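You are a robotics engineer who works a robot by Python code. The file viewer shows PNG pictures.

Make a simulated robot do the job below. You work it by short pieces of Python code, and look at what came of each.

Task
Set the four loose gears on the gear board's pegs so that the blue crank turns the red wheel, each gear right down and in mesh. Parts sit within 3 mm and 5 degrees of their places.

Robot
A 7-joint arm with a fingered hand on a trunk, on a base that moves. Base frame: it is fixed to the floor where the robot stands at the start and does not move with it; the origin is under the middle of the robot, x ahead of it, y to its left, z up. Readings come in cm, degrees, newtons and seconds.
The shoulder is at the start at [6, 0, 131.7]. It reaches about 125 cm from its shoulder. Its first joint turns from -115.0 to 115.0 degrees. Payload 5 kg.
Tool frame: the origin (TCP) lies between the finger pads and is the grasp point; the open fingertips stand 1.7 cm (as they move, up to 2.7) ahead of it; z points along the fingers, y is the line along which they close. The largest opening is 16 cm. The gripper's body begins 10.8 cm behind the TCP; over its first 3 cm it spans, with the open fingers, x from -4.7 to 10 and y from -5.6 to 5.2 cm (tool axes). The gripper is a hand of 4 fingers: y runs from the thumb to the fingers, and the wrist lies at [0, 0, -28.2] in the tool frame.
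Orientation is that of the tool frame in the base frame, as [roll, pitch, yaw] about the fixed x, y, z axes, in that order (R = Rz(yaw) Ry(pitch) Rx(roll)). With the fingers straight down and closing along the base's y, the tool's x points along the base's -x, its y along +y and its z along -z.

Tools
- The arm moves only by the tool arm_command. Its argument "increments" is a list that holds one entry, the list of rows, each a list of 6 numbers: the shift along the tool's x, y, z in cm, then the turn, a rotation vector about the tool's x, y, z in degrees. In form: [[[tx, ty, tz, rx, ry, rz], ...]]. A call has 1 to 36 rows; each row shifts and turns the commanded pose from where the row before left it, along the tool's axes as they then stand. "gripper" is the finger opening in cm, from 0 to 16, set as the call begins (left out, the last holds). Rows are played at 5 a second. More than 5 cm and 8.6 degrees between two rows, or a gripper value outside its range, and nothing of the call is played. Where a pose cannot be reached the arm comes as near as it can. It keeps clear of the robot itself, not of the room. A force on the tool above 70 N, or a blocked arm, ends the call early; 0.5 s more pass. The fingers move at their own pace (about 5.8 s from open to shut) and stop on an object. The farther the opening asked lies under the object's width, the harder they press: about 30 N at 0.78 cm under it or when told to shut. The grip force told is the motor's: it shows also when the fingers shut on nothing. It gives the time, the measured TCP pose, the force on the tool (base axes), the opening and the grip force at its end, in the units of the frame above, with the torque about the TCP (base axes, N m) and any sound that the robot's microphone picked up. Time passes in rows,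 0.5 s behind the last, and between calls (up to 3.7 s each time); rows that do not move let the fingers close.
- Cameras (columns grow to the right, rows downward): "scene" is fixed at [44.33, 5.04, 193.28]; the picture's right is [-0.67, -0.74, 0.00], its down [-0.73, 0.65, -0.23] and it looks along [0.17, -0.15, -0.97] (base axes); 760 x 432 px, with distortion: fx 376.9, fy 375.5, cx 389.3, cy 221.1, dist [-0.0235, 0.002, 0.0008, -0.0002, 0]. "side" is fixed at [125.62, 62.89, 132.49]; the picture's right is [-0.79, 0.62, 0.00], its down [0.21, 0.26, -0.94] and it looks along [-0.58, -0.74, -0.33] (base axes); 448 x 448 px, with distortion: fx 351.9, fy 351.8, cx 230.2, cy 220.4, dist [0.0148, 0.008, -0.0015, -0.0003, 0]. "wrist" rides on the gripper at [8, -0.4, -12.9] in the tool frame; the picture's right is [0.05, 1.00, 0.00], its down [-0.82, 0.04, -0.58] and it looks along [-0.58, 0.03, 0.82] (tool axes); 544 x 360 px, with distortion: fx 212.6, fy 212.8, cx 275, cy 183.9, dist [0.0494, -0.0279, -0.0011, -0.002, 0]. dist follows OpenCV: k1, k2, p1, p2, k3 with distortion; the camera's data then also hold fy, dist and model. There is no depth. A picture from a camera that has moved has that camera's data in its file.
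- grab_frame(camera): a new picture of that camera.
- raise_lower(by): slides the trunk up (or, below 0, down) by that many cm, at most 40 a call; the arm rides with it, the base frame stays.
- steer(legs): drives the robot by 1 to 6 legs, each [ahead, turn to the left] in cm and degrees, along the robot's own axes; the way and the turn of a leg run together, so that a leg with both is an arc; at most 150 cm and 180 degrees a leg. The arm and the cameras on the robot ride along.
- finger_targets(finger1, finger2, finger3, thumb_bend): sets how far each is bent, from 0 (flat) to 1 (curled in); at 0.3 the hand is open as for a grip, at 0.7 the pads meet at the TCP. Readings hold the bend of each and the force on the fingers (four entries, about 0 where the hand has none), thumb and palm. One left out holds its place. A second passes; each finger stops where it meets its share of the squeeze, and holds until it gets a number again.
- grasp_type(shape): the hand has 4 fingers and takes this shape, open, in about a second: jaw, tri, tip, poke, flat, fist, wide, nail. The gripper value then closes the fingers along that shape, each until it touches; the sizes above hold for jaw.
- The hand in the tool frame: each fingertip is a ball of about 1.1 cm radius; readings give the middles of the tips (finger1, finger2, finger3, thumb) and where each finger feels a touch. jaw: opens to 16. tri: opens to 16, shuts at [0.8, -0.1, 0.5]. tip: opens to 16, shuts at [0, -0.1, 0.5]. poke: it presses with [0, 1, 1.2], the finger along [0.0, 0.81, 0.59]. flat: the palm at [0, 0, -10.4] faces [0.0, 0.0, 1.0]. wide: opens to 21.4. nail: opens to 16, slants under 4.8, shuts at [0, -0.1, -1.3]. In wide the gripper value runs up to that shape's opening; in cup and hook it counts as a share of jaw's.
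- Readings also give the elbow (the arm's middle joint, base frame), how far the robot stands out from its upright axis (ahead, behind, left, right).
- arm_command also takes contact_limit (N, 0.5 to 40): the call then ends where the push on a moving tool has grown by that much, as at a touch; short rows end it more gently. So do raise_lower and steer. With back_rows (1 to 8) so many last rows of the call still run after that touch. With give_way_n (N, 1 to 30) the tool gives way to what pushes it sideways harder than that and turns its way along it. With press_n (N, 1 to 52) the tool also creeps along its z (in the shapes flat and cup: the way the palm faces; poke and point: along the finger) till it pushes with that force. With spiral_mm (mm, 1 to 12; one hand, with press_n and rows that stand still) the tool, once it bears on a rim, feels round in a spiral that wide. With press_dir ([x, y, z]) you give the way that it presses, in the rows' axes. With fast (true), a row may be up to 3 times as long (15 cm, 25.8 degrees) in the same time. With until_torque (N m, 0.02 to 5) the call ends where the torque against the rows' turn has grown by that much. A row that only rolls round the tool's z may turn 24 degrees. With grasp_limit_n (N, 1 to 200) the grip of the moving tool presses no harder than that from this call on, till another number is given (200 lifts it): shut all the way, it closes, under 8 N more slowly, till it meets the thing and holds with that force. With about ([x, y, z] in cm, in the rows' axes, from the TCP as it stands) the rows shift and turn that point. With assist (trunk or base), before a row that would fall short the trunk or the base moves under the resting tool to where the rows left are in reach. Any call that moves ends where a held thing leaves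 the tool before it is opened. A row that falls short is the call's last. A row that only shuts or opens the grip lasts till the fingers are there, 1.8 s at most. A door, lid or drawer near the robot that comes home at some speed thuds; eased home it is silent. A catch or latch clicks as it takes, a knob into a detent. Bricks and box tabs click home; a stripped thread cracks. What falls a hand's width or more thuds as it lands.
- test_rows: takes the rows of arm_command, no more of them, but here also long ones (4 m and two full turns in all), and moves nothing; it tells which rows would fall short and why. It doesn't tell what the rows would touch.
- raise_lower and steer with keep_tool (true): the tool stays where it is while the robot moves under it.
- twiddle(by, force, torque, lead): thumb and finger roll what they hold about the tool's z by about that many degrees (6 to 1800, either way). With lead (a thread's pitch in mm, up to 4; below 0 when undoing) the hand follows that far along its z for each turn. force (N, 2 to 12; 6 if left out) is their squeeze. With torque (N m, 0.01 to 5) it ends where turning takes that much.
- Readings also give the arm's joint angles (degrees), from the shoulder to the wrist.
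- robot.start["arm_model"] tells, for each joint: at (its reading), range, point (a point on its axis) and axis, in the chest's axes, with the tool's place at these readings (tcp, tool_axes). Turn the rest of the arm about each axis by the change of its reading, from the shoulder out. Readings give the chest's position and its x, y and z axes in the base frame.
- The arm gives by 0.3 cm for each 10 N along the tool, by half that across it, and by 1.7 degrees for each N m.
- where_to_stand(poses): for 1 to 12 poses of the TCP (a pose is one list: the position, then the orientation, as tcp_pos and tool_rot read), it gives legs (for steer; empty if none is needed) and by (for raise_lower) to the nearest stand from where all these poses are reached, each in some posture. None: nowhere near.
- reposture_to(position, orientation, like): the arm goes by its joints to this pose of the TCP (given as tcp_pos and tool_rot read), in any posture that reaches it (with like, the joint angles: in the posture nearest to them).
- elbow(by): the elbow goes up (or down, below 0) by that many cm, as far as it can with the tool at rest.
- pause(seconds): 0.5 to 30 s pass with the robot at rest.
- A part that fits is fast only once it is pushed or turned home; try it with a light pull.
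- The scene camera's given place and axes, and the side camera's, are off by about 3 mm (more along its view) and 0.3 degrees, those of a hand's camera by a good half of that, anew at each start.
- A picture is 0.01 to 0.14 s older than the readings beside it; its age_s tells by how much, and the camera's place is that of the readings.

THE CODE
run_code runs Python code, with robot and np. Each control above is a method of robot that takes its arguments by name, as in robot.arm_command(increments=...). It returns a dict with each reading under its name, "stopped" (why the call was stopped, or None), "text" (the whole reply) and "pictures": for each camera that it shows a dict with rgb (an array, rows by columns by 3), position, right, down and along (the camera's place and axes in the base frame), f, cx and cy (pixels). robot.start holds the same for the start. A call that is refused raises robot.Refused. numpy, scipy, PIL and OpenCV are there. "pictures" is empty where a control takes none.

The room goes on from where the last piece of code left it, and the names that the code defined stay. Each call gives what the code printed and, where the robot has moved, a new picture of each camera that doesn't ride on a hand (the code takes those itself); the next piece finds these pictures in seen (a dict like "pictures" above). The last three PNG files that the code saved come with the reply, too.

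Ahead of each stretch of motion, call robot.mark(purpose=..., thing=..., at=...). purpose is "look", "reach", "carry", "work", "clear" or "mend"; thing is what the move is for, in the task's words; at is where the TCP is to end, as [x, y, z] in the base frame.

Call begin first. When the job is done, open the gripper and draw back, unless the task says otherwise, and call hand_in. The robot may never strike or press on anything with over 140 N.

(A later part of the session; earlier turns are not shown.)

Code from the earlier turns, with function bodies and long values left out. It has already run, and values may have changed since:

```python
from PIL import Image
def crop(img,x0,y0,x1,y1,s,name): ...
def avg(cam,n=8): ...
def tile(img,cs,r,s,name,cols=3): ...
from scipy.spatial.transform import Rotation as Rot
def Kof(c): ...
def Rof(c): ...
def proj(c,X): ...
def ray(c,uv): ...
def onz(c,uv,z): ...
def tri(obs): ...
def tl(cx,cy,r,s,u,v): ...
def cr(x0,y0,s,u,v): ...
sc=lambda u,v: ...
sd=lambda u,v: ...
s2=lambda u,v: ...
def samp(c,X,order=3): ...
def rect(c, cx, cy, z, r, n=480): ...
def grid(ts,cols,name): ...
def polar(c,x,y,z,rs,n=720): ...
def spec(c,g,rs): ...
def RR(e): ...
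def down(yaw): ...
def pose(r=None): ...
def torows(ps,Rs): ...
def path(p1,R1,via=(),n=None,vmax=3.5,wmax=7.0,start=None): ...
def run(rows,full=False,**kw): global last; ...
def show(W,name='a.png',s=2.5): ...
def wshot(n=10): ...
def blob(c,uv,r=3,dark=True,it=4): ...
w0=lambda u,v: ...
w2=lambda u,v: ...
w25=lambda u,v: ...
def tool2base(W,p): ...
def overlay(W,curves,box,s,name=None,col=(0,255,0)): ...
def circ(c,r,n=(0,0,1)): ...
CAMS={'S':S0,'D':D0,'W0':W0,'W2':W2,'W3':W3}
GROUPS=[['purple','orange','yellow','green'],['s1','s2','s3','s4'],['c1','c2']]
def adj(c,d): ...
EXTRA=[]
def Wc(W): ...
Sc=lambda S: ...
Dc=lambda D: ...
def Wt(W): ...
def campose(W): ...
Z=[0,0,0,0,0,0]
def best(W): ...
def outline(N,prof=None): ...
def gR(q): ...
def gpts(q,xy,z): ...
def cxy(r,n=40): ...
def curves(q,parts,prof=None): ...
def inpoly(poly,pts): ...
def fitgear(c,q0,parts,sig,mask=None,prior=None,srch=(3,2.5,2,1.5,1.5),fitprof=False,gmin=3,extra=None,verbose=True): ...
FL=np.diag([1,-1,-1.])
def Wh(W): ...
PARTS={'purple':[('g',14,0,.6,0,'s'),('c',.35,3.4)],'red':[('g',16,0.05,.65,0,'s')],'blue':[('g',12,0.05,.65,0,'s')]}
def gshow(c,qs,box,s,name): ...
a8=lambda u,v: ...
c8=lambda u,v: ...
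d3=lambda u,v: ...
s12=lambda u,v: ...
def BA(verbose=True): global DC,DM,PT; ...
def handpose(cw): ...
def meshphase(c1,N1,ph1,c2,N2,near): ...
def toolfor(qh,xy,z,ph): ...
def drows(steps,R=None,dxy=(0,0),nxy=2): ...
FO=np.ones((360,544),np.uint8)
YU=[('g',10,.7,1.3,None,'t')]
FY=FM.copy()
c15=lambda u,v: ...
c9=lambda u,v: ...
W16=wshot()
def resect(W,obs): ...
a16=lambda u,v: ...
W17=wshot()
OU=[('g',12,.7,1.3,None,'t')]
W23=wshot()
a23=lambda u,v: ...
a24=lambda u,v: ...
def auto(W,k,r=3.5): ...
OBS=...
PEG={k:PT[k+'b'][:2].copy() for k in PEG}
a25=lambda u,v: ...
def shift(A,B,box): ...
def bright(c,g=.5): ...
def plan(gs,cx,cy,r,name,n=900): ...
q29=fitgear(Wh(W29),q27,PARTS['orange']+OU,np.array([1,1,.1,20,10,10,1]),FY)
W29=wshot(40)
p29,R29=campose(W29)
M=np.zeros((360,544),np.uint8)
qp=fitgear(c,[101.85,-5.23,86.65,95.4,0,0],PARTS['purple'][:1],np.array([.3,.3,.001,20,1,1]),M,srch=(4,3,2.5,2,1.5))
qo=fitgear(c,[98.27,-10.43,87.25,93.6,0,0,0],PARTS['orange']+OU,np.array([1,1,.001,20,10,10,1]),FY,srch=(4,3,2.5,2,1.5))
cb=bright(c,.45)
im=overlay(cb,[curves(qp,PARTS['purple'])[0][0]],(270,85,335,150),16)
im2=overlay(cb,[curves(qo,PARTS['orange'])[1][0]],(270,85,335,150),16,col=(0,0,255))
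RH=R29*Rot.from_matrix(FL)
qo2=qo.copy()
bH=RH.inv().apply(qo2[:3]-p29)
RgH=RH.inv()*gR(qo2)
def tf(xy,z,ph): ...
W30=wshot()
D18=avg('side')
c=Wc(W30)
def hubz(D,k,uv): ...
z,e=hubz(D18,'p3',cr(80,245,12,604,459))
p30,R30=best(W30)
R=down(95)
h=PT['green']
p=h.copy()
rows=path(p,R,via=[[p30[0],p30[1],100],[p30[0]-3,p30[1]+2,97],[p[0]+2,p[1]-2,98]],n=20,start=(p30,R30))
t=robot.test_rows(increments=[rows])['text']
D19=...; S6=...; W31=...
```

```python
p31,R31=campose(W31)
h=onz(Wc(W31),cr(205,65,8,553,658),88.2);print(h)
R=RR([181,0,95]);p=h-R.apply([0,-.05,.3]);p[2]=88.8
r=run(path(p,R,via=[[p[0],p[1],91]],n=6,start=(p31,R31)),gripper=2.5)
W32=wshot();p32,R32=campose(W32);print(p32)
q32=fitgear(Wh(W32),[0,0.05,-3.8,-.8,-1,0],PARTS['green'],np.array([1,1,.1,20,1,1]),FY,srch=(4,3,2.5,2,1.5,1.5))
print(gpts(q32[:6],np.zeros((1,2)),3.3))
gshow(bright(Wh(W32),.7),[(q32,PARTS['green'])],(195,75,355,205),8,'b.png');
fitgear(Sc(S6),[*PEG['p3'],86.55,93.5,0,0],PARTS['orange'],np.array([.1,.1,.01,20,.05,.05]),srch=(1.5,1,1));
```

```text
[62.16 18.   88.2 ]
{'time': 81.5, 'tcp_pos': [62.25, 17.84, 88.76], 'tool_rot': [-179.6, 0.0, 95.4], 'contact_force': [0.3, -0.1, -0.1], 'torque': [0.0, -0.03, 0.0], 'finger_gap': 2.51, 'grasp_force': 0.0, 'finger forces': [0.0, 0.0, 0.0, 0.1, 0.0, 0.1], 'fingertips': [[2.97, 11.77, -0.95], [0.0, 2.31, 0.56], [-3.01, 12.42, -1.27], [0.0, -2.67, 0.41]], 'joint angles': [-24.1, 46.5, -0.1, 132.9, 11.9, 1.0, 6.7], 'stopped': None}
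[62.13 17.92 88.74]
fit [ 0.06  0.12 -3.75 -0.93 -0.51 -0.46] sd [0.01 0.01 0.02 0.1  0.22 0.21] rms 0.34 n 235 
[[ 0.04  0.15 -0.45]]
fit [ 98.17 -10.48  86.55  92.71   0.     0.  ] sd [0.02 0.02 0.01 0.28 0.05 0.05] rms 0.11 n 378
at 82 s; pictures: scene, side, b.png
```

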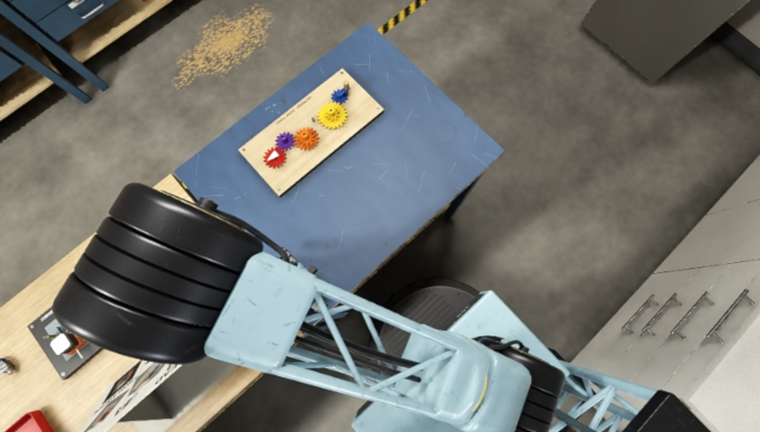

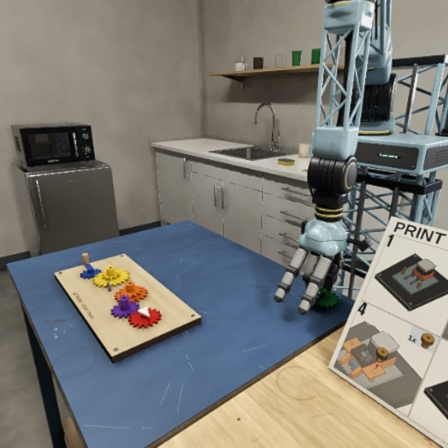

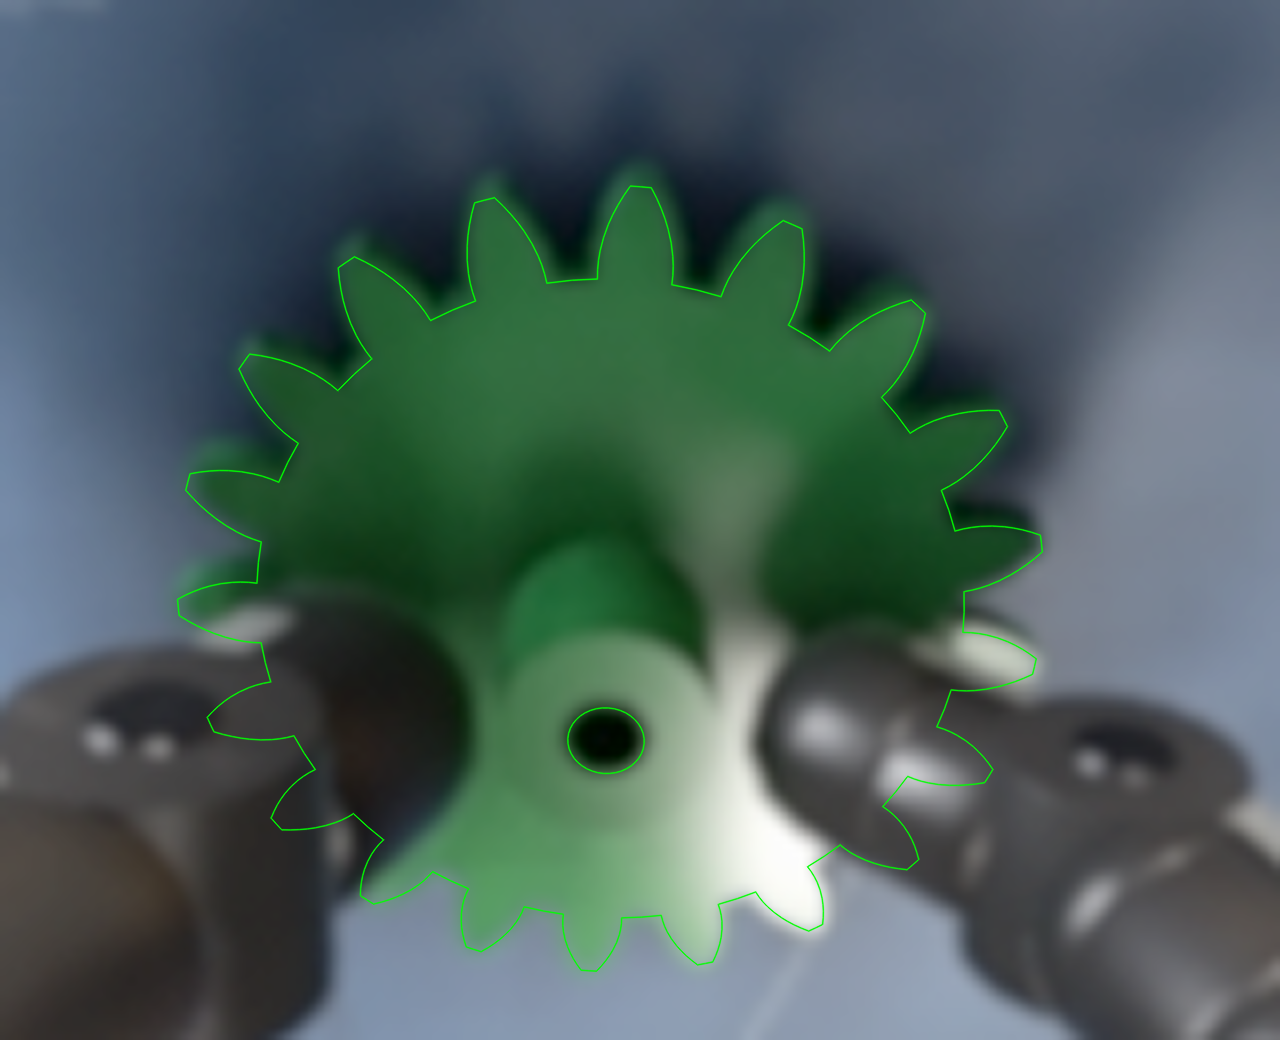

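```python
rows=drows([.15,.12,.1,.1,.1,.1,.1],R32);rows[0][1]-=.07
r=run(rows,full=True,contact_limit=3)
r=run([[0,0,.06,0,0,0],[0,0,.06,0,0,0],Z,Z,Z],full=True,gripper=0,grasp_limit_n=18)
W33=wshot();print(campose(W33)[0])
q33=fitgear(Wh(W33),q32+[0,-.07,.6,0,0,0],PARTS['green'],np.array([1,1,.1,20,10,10]),FY,srch=(4,3,2.5,2,1.5,1.5))
gshow(bright(Wh(W33),.7),[(q33,PARTS['green'])],(195,75,355,205),8,'b.png');
D20=avg('side');tile(D20['rgb'],[(318,290)],34,14,'a.png',1)
```

```text
time: 83.4
tcp_pos: [62.12, 17.74, 88.25]
tool_rot: [-179.6, 0.0, 95.4]
contact_force: [0.0, 0.2, 0.8]
torque: [0.0, -0.01, -0.02]
finger_gap: 2.53
grasp_force: 0.2
shape: tip
bend: [0.02, 0.64, 0.02, 0.63]
finger forces: [0.0, 1.0, 0.0, 0.0, 0.1, 0.0]
fingertips: [[2.99, 12.2, -1.37], [0.0, 2.31, 0.56], [-3.04, 12.26, -1.3], [0.0, -2.67, 0.41]]
touch: [-, [-0.01, 2.14, 1.9], -, -]
joint angles: [-23.9, 47.1, 0.1, 132.8, 11.9, 0.5, 6.7]
elbow: [58.08, 16.11, 162.44]
joints allow a turn about the tool's z of: [310.0, -350.0]
trunk travel left (down, up): [-67.2, 31.8]
robot x, y, heading: [16.35, 0.2, 0.2]
stands out: [60.1, 31.0, 35.0, 35.0]
chest position: [16.1, 0.01, 131.61]
chest axes: [[1.0, 0.0001, 0.0], [-0.0001, 1.0, -0.0001], [0.0, 0.0001, 1.0]]
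stopped in row 7: the force on the tool changed by as much as was asked; the commanded pose now lies on the row's line, as far along as the tool got
time: 85.6
tcp_pos: [62.0, 17.93, 88.23]
tool_rot: [-179.6, 0.0, 95.4]
contact_force: [0.3, -0.3, 2.5]
mean force: [0.32, 0.17, 3.85]
torque: [0.04, 0.0, -0.04]
finger_gap: 1.78
grasp_force: 17.9
shape: tip
bend: [0.22, 0.67, 0.27, 0.65]
finger forces: [0.1, 16.2, 0.0, 0.0, 17.6, 0.1]
fingertips: [[3.01, 10.03, 0.31], [0.04, 1.71, 0.61], [-2.9, 9.58, 0.48], [0.03, -2.08, 0.26]]
touch: [-, [0.09, 1.0, 0.63], -, [0.16, -1.32, 0.61]]
joint angles: [-23.9, 47.2, 0.1, 132.8, 11.9, 0.4, 6.7]
elbow: [58.31, 15.94, 162.81]
joints allow a turn about the tool's z of: [310.0, -270.0]
trunk travel left (down, up): [-67.2, 31.8]
robot x, y, heading: [16.35, 0.2, 0.2]
stands out: [57.0, 31.0, 35.0, 35.0]
chest position: [16.09, 0.01, 131.61]
chest axes: [[1.0, 0.0, 0.0], [0.0, 1.0, -0.0001], [0.0, 0.0001, 1.0]]
[62.06 17.95 88.21]
fit [ 0.14  0.04 -3.2  -1.05 -0.69 -0.2 ] sd [0.01 0.01 0.02 0.09 0.21 0.19] rms 0.3 n 245
at 86 s; pictures: scene, side, b.png, a.png
```

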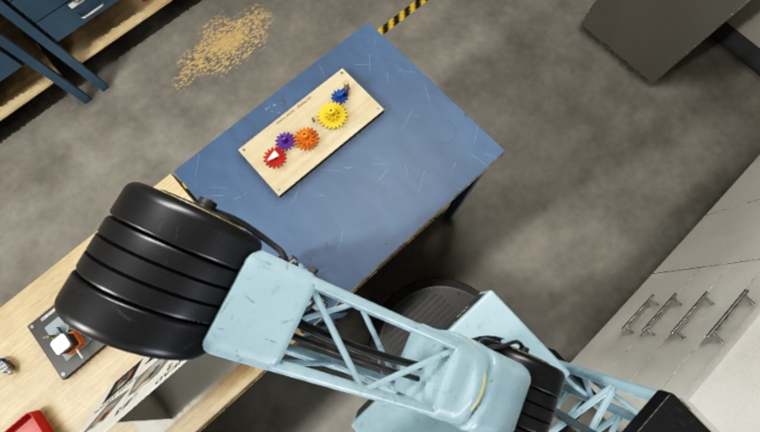

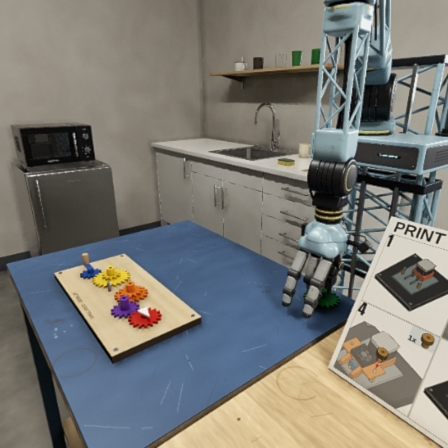

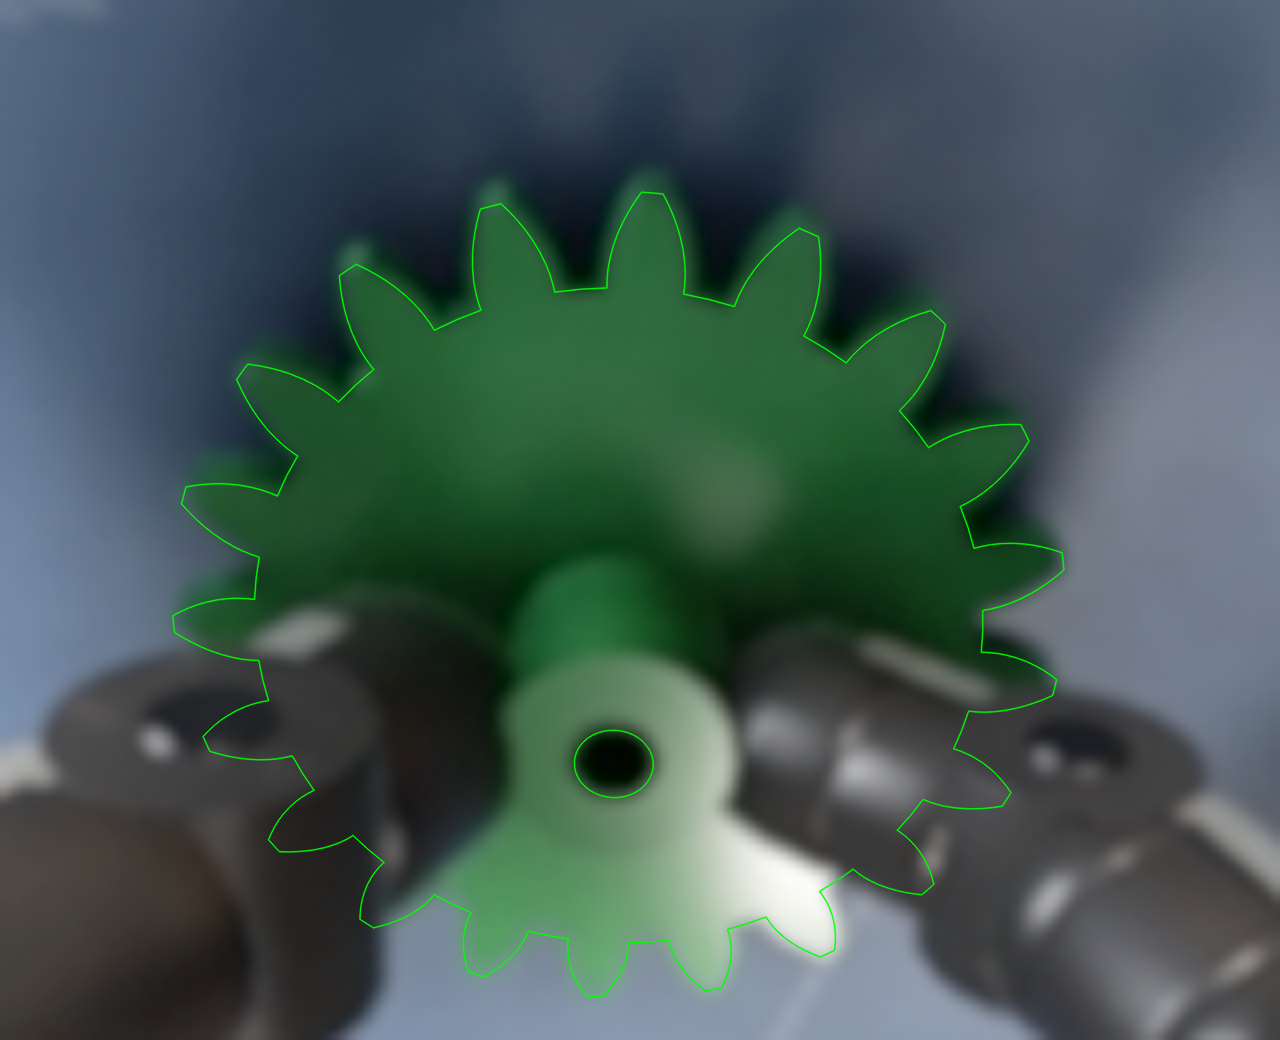

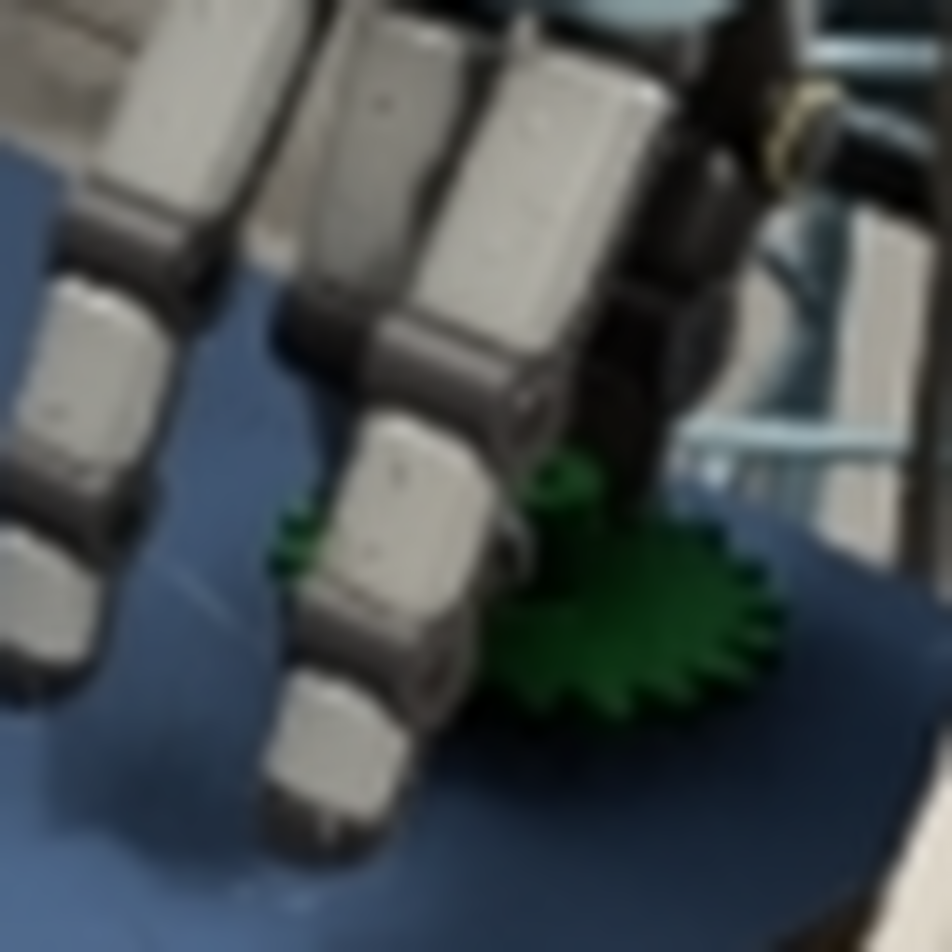

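```python
robot.mark(purpose='carry',thing='green gear',at=[*PEG['p2'].tolist(),90.0])
st=best(W33)
r=run(path(st[0]+[.3,-.3,2.5],st[1],via=[st[0]+[0,0,1.5]],n=4,start=st),full=True)
W34=wshot()
q34=fitgear(Wh(W34),q33,PARTS['green'],np.array([1,1,.1,20,10,10]),FY,srch=(4,3,2.5,2,1.5,1.5))
gshow(bright(Wh(W34),.7),[(q34,PARTS['green'])],(195,75,355,205),8,'b.png');
print(meshphase(PEG['p1'],10,113.15-9.82,PEG['p2'],20,92),meshphase(PEG['p3'],12,92.9,PEG['p2'],20,92))
```

```text
time: 86.7
tcp_pos: [62.35, 17.6, 90.59]
tool_rot: [-179.6, -0.1, 95.4]
contact_force: [-0.6, 0.4, -0.3]
torque: [-0.02, 0.01, 0.01]
finger_gap: 1.79
grasp_force: 8.7
shape: tip
bend: [0.28, 0.67, 0.27, 0.65]
finger forces: [0.1, 7.3, 0.0, 0.0, 8.0, 0.0]
fingertips: [[3.05, 9.44, 0.42], [0.03, 1.84, 0.65], [-3.0, 9.38, 0.45], [0.04, -2.07, 0.46]]
touch: [-, [0.06, 1.03, 0.63], -, [0.25, -1.2, 0.48]]
joint angles: [-24.1, 43.9, -0.6, 133.6, 11.7, 2.9, 6.6]
elbow: [56.67, 15.3, 164.52]
joints allow a turn about the tool's z of: [230.0, -270.0]
trunk travel left (down, up): [-67.2, 31.8]
robot x, y, heading: [16.35, 0.2, 0.2]
stands out: [57.2, 31.0, 35.0, 35.0]
chest position: [16.09, 0.01, 131.61]
chest axes: [[1.0, 0.0001, 0.0], [-0.0001, 1.0, -0.0001], [0.0, 0.0001, 1.0]]
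fit [ 0.12  0.06 -3.29 -1.37 -0.72  0.07] sd [0.01 0.01 0.02 0.08 0.19 0.18] rms 0.27 n 267 
91.09375298700314 91.8471457748794
at 87 s; pictures: scene, side, b.png
```

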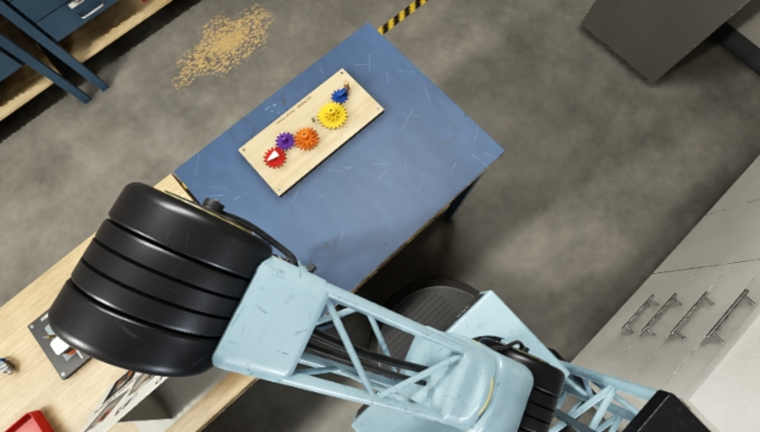

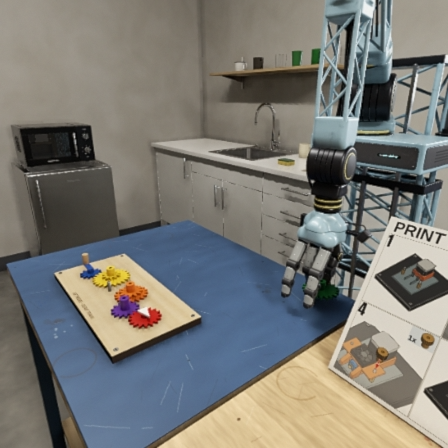

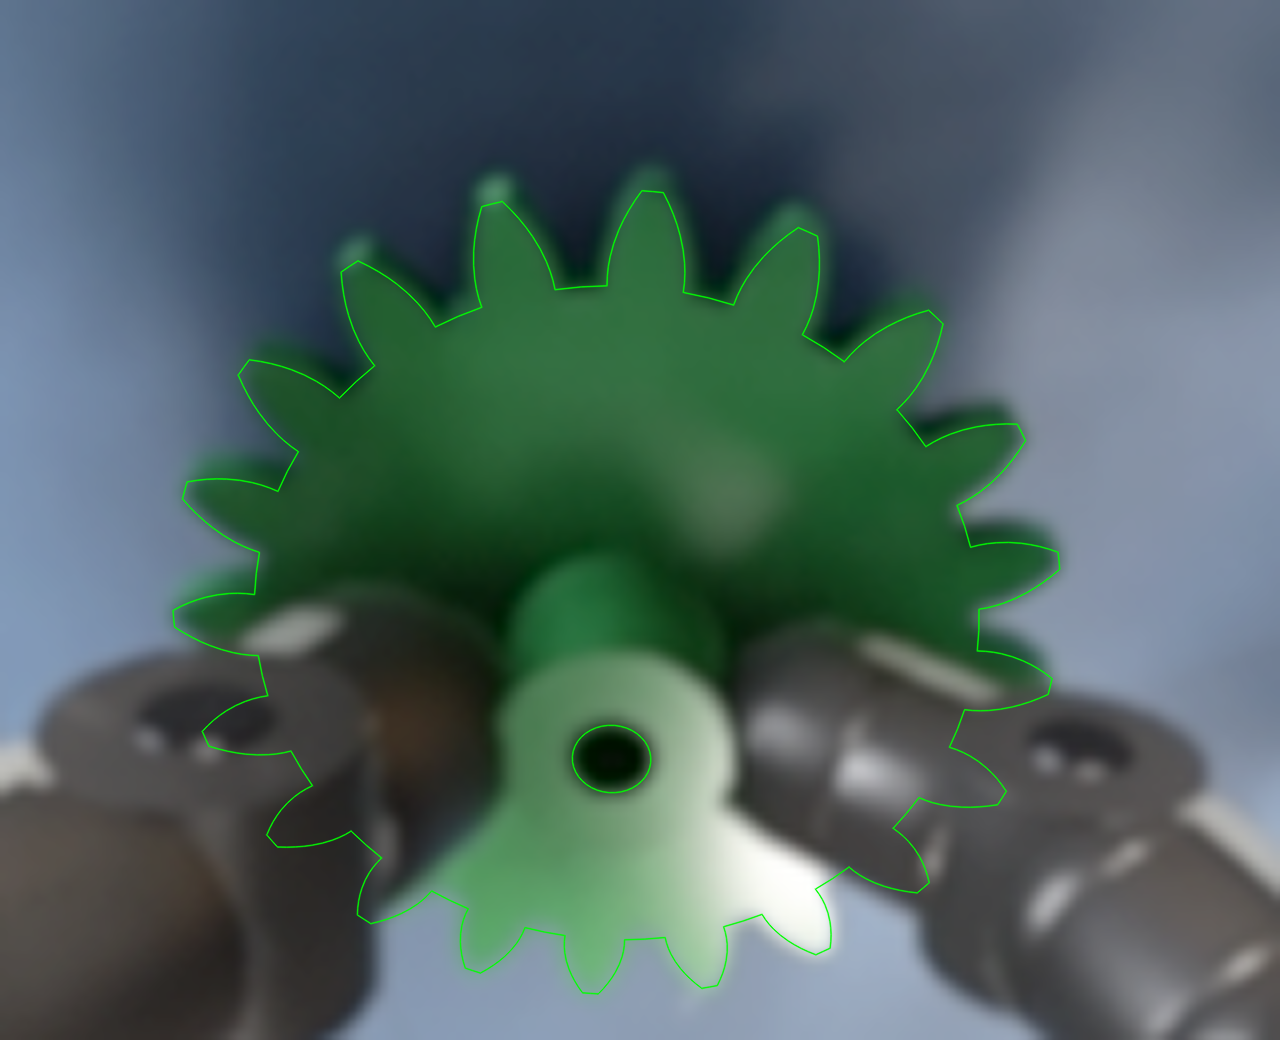

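```python
qh=np.array([.08,.06,-3.37,-1.3,-.7,0.])
phG=91.45
p,R=toolfor(qh,PEG['p2'],89.75,phG);print(p,R.as_euler('xyz',degrees=True))
st=best(W34)
rows=path(p+[0,0,.5],R,via=[st[0]+[3,-3,7],p+[-1,1,8.5],p+[0,0,5.5]],n=22,start=st)+drows([.3,.2],R)
r=run(rows)
W35=wshot(20);D21=avg('side');show(W35,'b.png');print(campose(W35)[0])
q35=fitgear(Wh(W35),q34,PARTS['green'],np.array([1,1,.1,20,10,10]),FY)
overlay(Dc(D21),[circ([*PEG['p2'],z],.3) for z in (86.52,89.1,93.1)],(70,240,150,320),14,'a.png');
overlay(Wc(W35),[circ([*PEG[k],z],.3) for k in ['p2'] for z in (86.52,89.1)]+[circ([*PEG[k],89.91],.37) for k in ['p1','p3']],(150,30,350,280),6,'c.png');
```

```text
[101.51 -16.09  93.12] [-179.3     0.     92.75]
{'time': 91.8, 'tcp_pos': [101.25, -16.35, 92.86], 'tool_rot': [-179.2, 0.2, 92.6], 'contact_force': [-0.1, 0.4, -0.8], 'torque': [0.02, 0.02, 0.01], 'finger_gap': 1.76, 'grasp_force': 8.0, 'finger forces': [0.0, 6.5, 0.0, 0.0, 7.4, 0.0], 'fingertips': [[2.99, 9.52, 0.47], [0.03, 1.84, 0.65], [-3.0, 9.38, 0.45], [0.04, -2.07, 0.46]], 'joint angles': [9.9, 62.0, -2.7, 74.2, 2.9, 44.6, -15.8], 'stopped': None}
[101.35 -16.27  92.85]
fit [ 0.12  0.06 -3.36 -1.54 -0.61 -0.46] sd [0.01 0.01 0.02 0.07 0.18 0.16] rms 0.28 n 287
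at 92 s; pictures: scene, side, b.png, a.png, c.png
```

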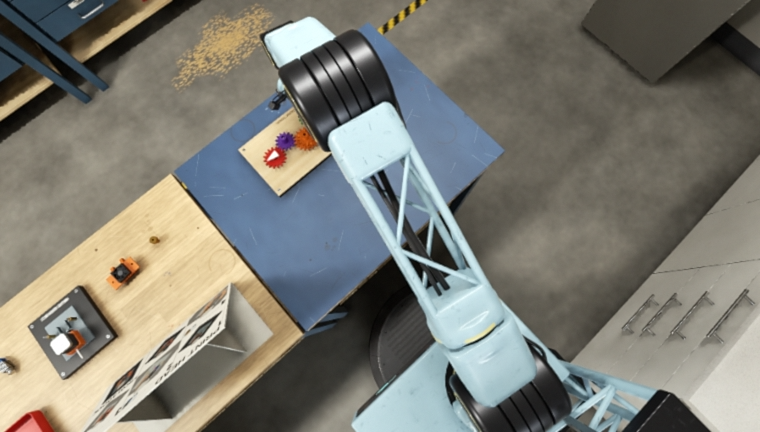

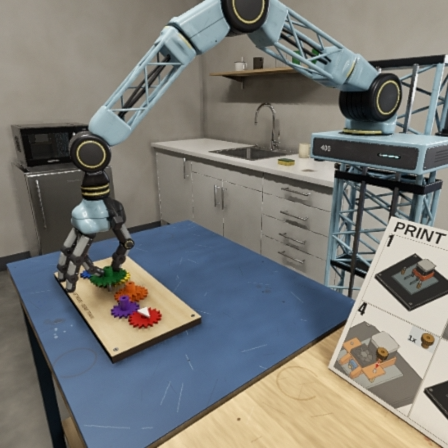

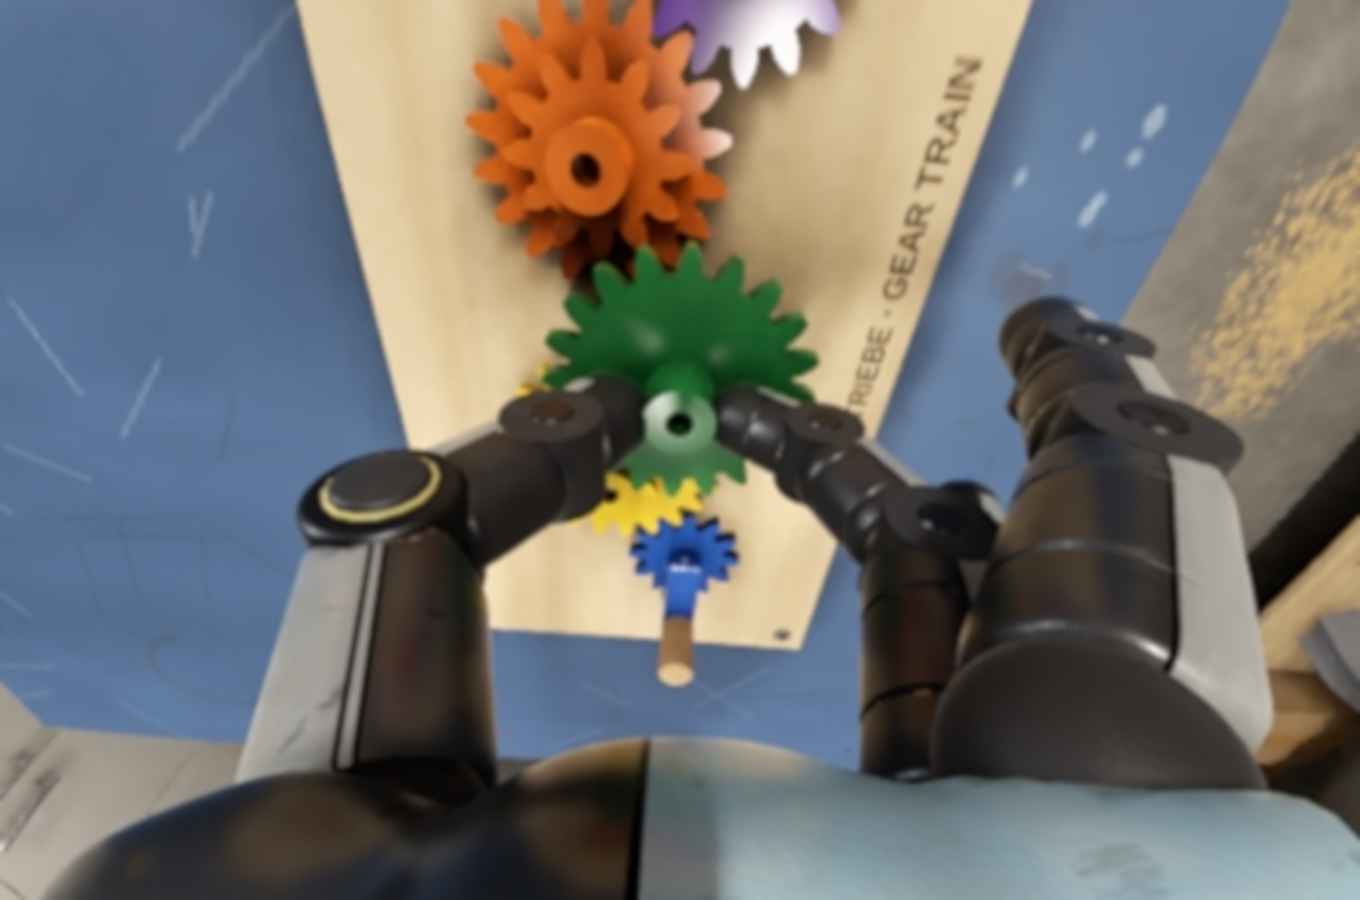

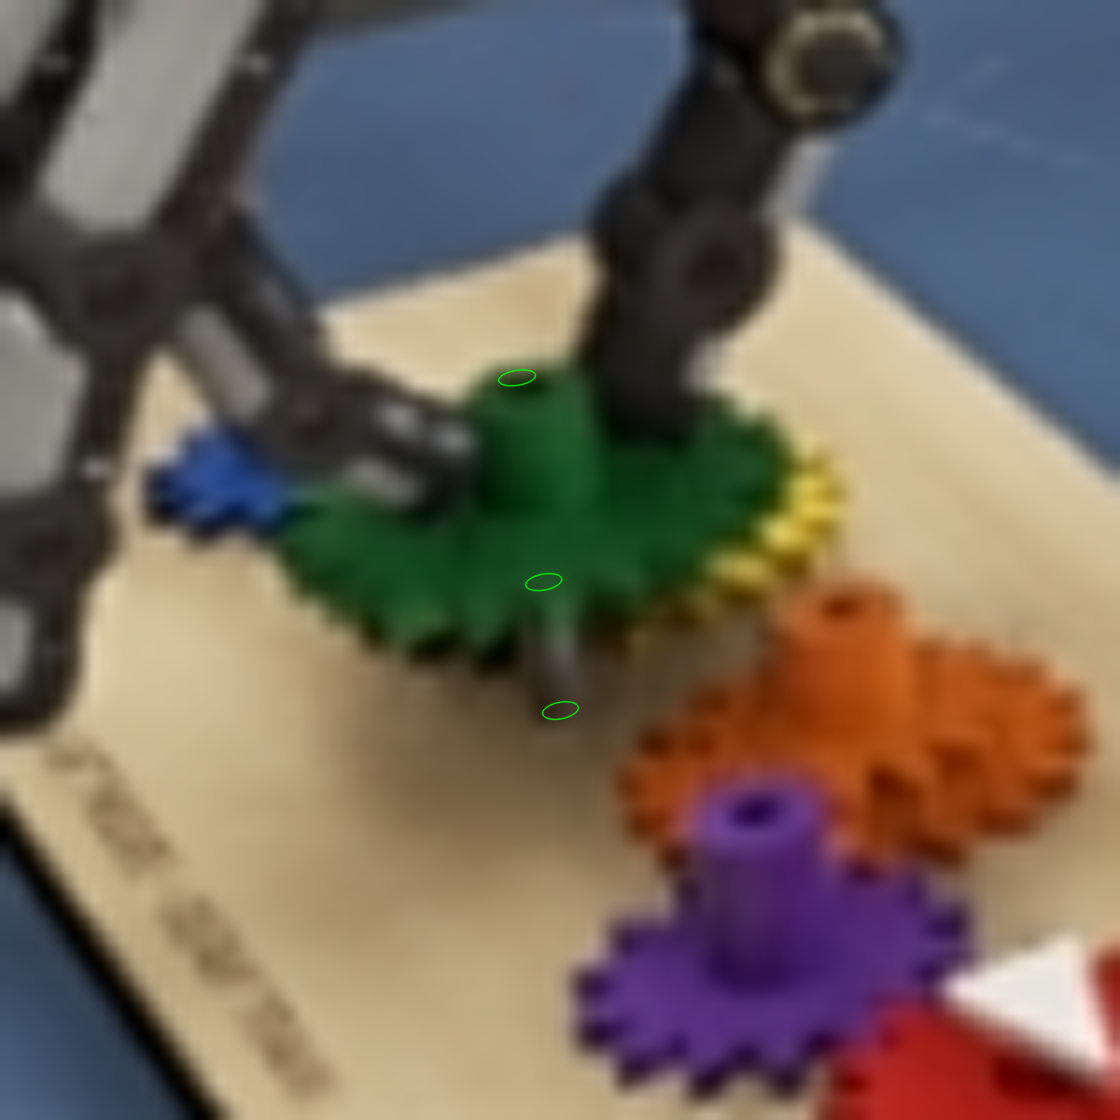

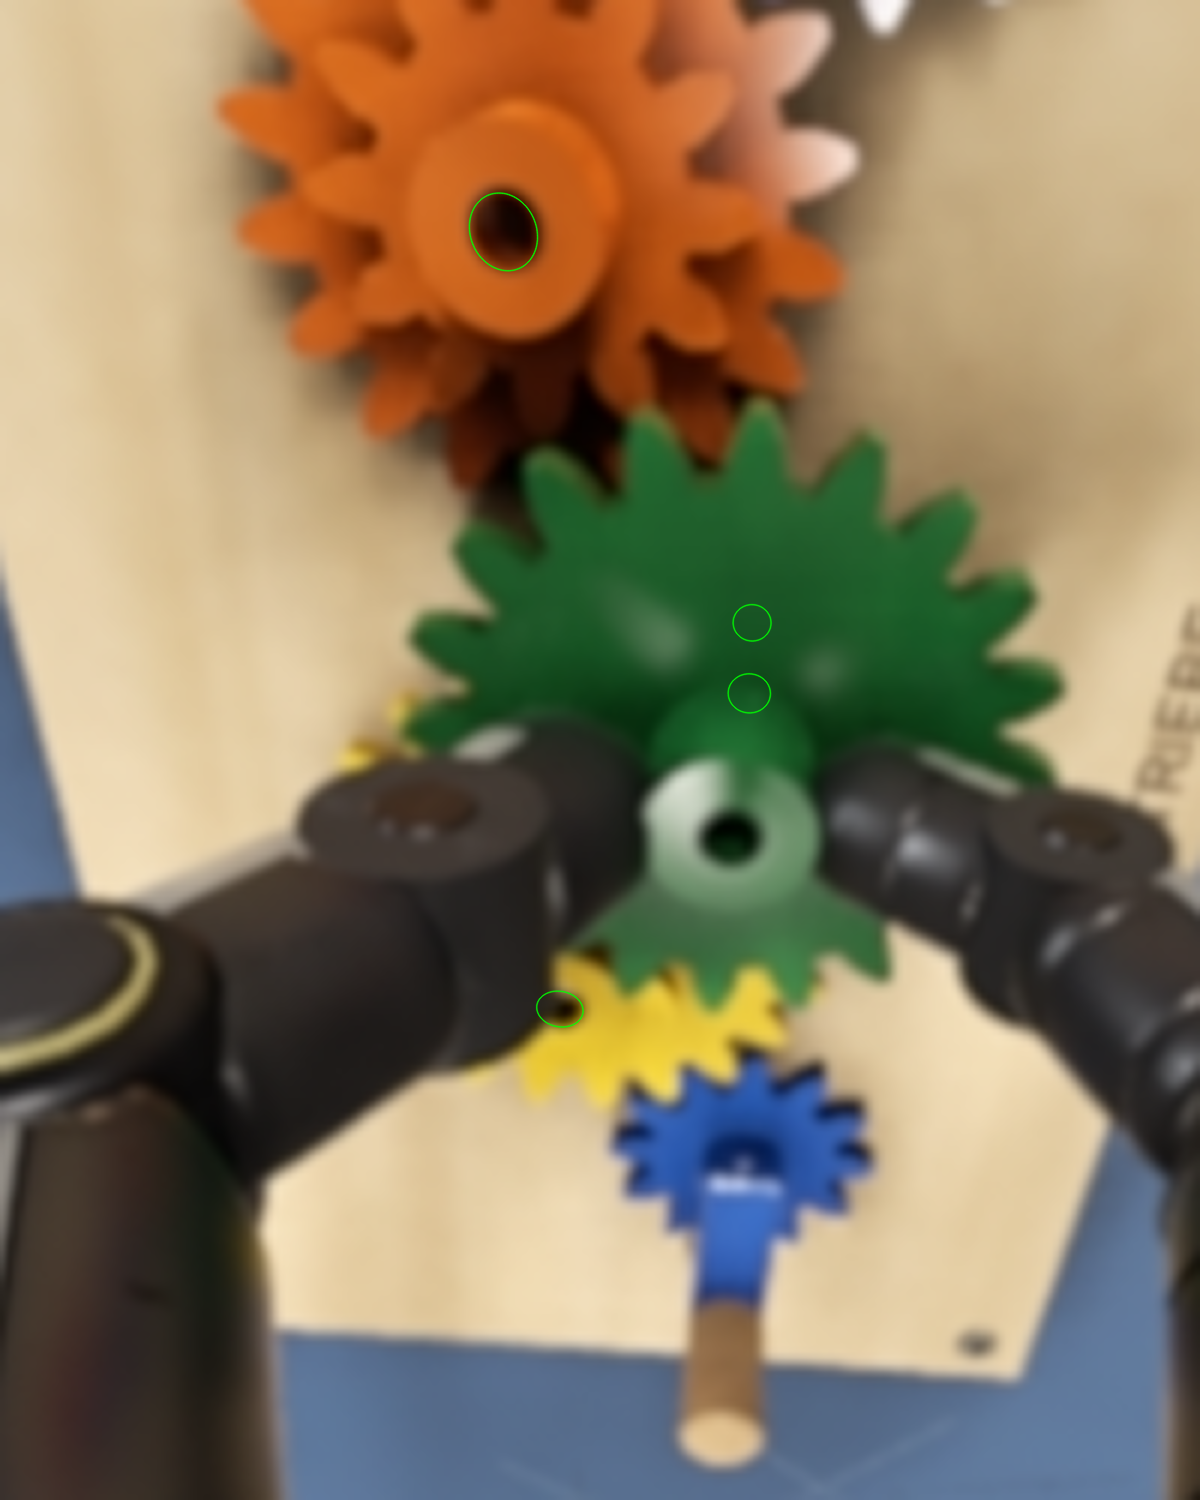

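```python
a35=lambda u,v:cr(150,30,6,u,v)
CAMS['W35']=W35;CAMS['W16']=W16;CAMS['W17']=W17
OBS+=[(k,'W16',uv,s) for k,uv,s in [('p2t',a16(757,171),.4),('p2b',a16(721,121),.8),('s1',a16(682,1024),.3),('c1',a16(712,1072),.6),('knob',a16(461,1073),.5)]]
OBS+=[(k,'W17',uv,s) for k,uv,s in [('p2t',a16(827,226),.4),('p2b',a16(776,163),.8),('s1',a16(712,1123),.3),('c1',a16(745,1170),.6),('p1h',a16(449,626),.8)]]
OBS+=[(k,'W35',uv,s) for k,uv,s in [('p3h',a35(506,231),.5),('s1',a35(976,1343),.3),('c1',a35(1022,1382),.6),('knob',a35(721,1439),.5),('p1h',a35(560,1009),.8),('held4',a35(730,837),.3)]]
OBS+=[('held4','D',cr(70,240,14,524,390),.25),('p3h','D',blob(D19,cr(75,245,12,661,460),2),.25)]
GROUPS[-1].append('p3h');EXTRA.append(lambda P_,m:(P_['p3h']-P_['p3b'])[:2]/.04)
# paint spots on the table tie the hand pictures together
for k,o in {'k11':[('W35',(1020,177)),('W15',(1139,131)),('W8',(885,374))],'k12':[('W35',(1088,140)),('W15',(1206,110)),('W8',(933,357)),('W9',(933,422))],'k13':[('W35',(1135,157)),('W15',(1236,139)),('W8',(966,371)),('W9',(968,431))],'k14':[('W35',(1093,209)),('W15',(1188,183)),('W8',(936,400)),('W9',(943,458))]}.items():
    for n,uv in o: OBS.append((k,n,blob(CAMS[n],w25(*uv),8 if k=='k14' else 4.5,dark=False),.3))
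    GROUPS[3].append(k)
print(GROUPS[3])
BA(False);print(DM,DC['W35'])
for k in ['held4','p1t','p2t','p2b','p3t','p1h','p3h']: print(k,PT[k])
PEG={k:PT[k+'b'][:2].copy() for k in PEG}
c35=adj(W35,DM+DC['W35']);p35,R35=handpose(c35)
print(p35,'hole in H',FL@R35.inv().apply(PT['held4']-p35))
q35=fitgear(Wh(W35),q35,PARTS['green'],np.array([1,1,.1,20,10,10]),FY)
b=p35+R35.apply(FL@q35[:3]);print('bottom',b)
qg=fitgear(c35,[*b,91.1,0,0],PARTS['green'],np.array([1,1,.1,20,10,10]),FY)
qd=fitgear(Dc(D21),[*b,91.1,0,0],PARTS['green'],np.array([.1,.02,1,20,5,5]),srch=(1.5,1,1))
M=np.zeros((360,544),np.uint8);M[:96,:]=1;M[:112,:236]=1
qo=fitgear(c35,[*PEG['p3'],86.6,92.8,0,0,0],PARTS['orange']+OU,np.array([.1,.1,.01,20,.05,.05,.3]),M)
c23=adj(W23,DM+DC['W23'])
qy=fitgear(c23,[*PEG['p1'],86.55,113,0,0,-9.82],PARTS['yellow']+YU,np.array([.1,.1,.01,20,.05,.05,1]))
print(meshphase(qy[:2],10,qy[3]-9.82,PEG['p2'],20,92),meshphase(qo[:2],12,qo[3],PEG['p2'],20,92),np.linalg.norm(qy[:2]-PEG['p2']),np.linalg.norm(qo[:2]-PEG['p2']))
```

```text
['k1', 'k2', 'k3', 'k4', 'k5', 'k6', 'k7', 'k8', 't1', 'k11', 'k12', 'k13', 'k14']
[ 0.12  0.06 -0.11  0.02 -0.17  0.22] [-0.01  0.03 -0.02  0.05 -0.01  0.04]
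held4 [101.26 -16.24  92.73]
p1t [ 98.92 -21.43  89.03]
p2t [101.44 -16.01  89.03]
p2b [101.44 -16.01  86.52]
p3t [ 98.2  -10.51  89.03]
p1h [ 98.91 -21.45  89.93]
p3h [ 98.21 -10.51  89.92]
[101.34 -16.29  92.9 ] hole in H [ 0.06  0.08 -0.17]
fit [ 0.14  0.06 -3.35 -1.55 -0.63 -0.43] sd [0.01 0.01 0.02 0.07 0.18 0.16] rms 0.28 n 287 
bottom [101.22 -16.17  89.55]
fit [101.22 -16.17  89.55  91.04   0.16   0.29] sd [0.01 0.01 0.02 0.07 0.16 0.18] rms 0.28 n 287 
fit [101.12 -16.17  89.43  90.16   1.57   1.3 ] sd [0.03 0.02 0.02 0.58 0.37 0.47] rms 0.13 n 248 
fit [ 98.22 -10.47  86.82  92.5   -0.02   0.01  -0.07] sd [0.   0.   0.02 0.04 0.05 0.05 0.08] rms 0.4 n 554 
fit [ 98.9  -21.53  86.57 113.13  -0.08  -0.03  -9.7 ] sd [0.01 0.02 0.02 0.09 0.07 0.05 0.27] rms 0.23 n 546 
91.33592776736228 91.69405591351342 6.074970406371211 6.403761512028616
at 92 s; pictures: none, as the robot has not moved
```

```python
rows=drows([0,.03,.04],R35,dxy=(.22,.18));rows[0][5]=-.25;rows[1][5]=-.2
r=run(rows)
def locate(q0):
    W=wshot(16);D=avg('side');cw=Wc(W)
    ob=[auto(W,'s1',4)]+[(k,blob(W,proj(cw,PT[k])[0],8 if k=='k14' else 5,dark=False),.3) for k in('k11','k12','k13','k14')]
    c,p,R=resect(W,ob)
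    q=fitgear(Wh(W),q0,PARTS['green'],np.array([1,1,.1,20,10,10]),FY)
    b=p+R.apply(FL@q[:3]);ph=R.as_euler('xyz',degrees=True)[2]+q[3]
    qg=fitgear(c,[*b,ph,0,0],PARTS['green'],np.array([1,1,.1,20,10,10]),FY)
    fitgear(Dc(D),[*b,ph,0,0],PARTS['green'],np.array([.1,.02,1,20,5,5]),srch=(1.5,1,1))
    qo=fitgear(c,[*PEG['p3'],86.6,92.5,0,0,0],PARTS['orange']+OU,np.array([.1,.1,.01,20,.05,.05,.3]),M)
    print('green',qg,'orange',qo,'peg',PEG['p2'])
    return W,D,c,p,R,q,qg,qo
W36,D22,c36,p36,R36,q36,qg36,qo36=locate(q35)
```

```text
{'time': 92.5, 'tcp_pos': [101.57, -16.17, 92.77], 'tool_rot': [-179.2, 0.3, 92.9], 'contact_force': [0.2, 0.1, -0.1], 'torque': [-0.01, -0.02, 0.01], 'finger_gap': 1.76, 'grasp_force': 8.4, 'finger forces': [0.0, 6.6, 0.0, 0.0, 7.4, 0.0], 'fingertips': [[2.99, 9.52, 0.47], [0.03, 1.84, 0.65], [-3.0, 9.38, 0.45], [0.04, -2.07, 0.46]], 'joint angles': [9.8, 62.3, -2.6, 73.7, 2.8, 44.9, -16.0], 'stopped': None}
resect [-0.01  0.06  0.05  0.02  0.02 -0.02] res [-0.06 -0.03  0.05  0.01  0.01  0.04 -0.04  0.01 -0.01  0.04] tcp [101.49 -16.05  92.84] [-179.09    0.21   92.99]
fit [ 0.13  0.06 -3.35 -1.53 -0.64 -0.37] sd [0.01 0.01 0.02 0.07 0.18 0.16] rms 0.3 n 286 
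fit [101.37 -15.93  89.49  91.45   0.14   0.28] sd [0.01 0.01 0.02 0.07 0.16 0.18] rms 0.3 n 286 
fit [101.31 -15.93  89.36  89.11   1.63   2.16] sd [0.03 0.02 0.02 0.56 0.36 0.46] rms 0.13 n 250 
fit [ 98.18 -10.48  86.84  92.51  -0.03  -0.01  -0.17] sd [0.   0.   0.02 0.04 0.05 0.05 0.08] rms 0.4 n 548 
green [101.37 -15.93  89.49  91.45   0.14   0.28] orange [ 98.18 -10.48  86.84  92.51  -0.03  -0.01  -0.17] peg [101.44 -16.01]
at 93 s; pictures: scene, side
```

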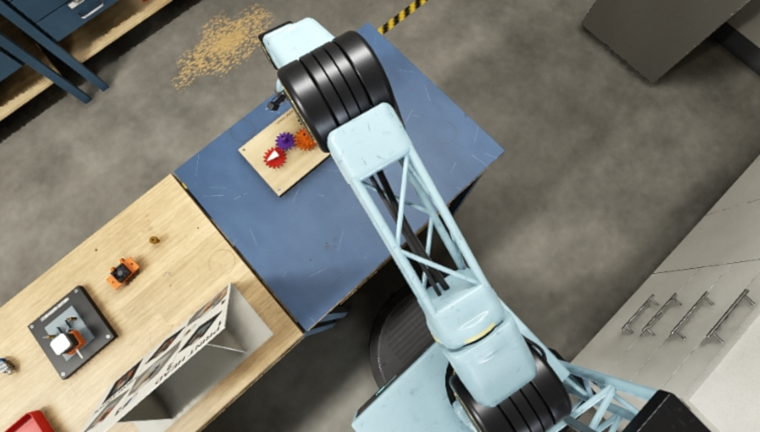

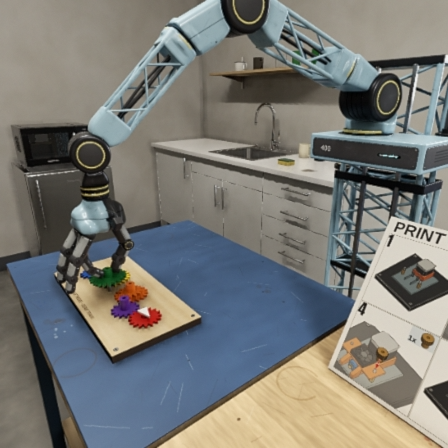

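```python
r=run(drows([.08,.1,.1,.12,.15,.2,.3,.35,.35,.3,.2,.15,.15,.15,.15,.15,.1,.1,.1],R36,dxy=(.03,-.04)),full=True,contact_limit=4)
W37=wshot();D23=avg('side');print(campose(W37)[0])
q37=fitgear(Wh(W37),q36,PARTS['green'],np.array([1,1,.1,20,10,10]),FY)
crop(bright(W37,.75)['rgb'],150,20,370,260,5,'a.png');crop(D23['rgb'],70,245,160,335,12,'b.png')
```

```text
time: 95.8
tcp_pos: [101.61, -16.18, 90.56]
tool_rot: [-179.1, 0.3, 92.9]
contact_force: [-1.5, -1.1, -0.4]
torque: [0.02, 0.02, -0.03]
finger_gap: 1.77
grasp_force: 13.1
shape: tip
bend: [0.27, 0.67, 0.27, 0.65]
finger forces: [0.1, 10.7, 0.0, 0.0, 13.0, 0.0]
fingertips: [[2.99, 9.52, 0.47], [0.02, 1.7, 0.6], [-3.0, 9.38, 0.45], [0.04, -2.07, 0.46]]
touch: [-, [0.11, 0.96, 0.64], -, [0.16, -1.28, 0.58]]
joint angles: [9.9, 64.3, -2.5, 72.8, 2.8, 43.8, -16.0]
elbow: [68.25, -8.26, 149.47]
joints allow a turn about the tool's z of: [220.0, -190.0]
trunk travel left (down, up): [-67.2, 31.8]
robot x, y, heading: [16.35, 0.2, 0.2]
stands out: [96.3, 31.0, 35.0, 35.0]
chest position: [16.1, -0.01, 131.6]
chest axes: [[1.0, 0.0, -0.0001], [0.0, 1.0, 0.0], [0.0001, 0.0, 1.0]]
stopped in row 14: the force on the tool changed by as much as was asked; the commanded pose now lies on the row's line, as far along as the tool got
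[101.5  -16.18  90.43]
fit [ 0.15  0.07 -3.34 -1.39 -0.36 -0.95] sd [0.01 0.01 0.02 0.07 0.19 0.17] rms 0.26 n 271
at 96 s; pictures: scene, side, a.png, b.png
```

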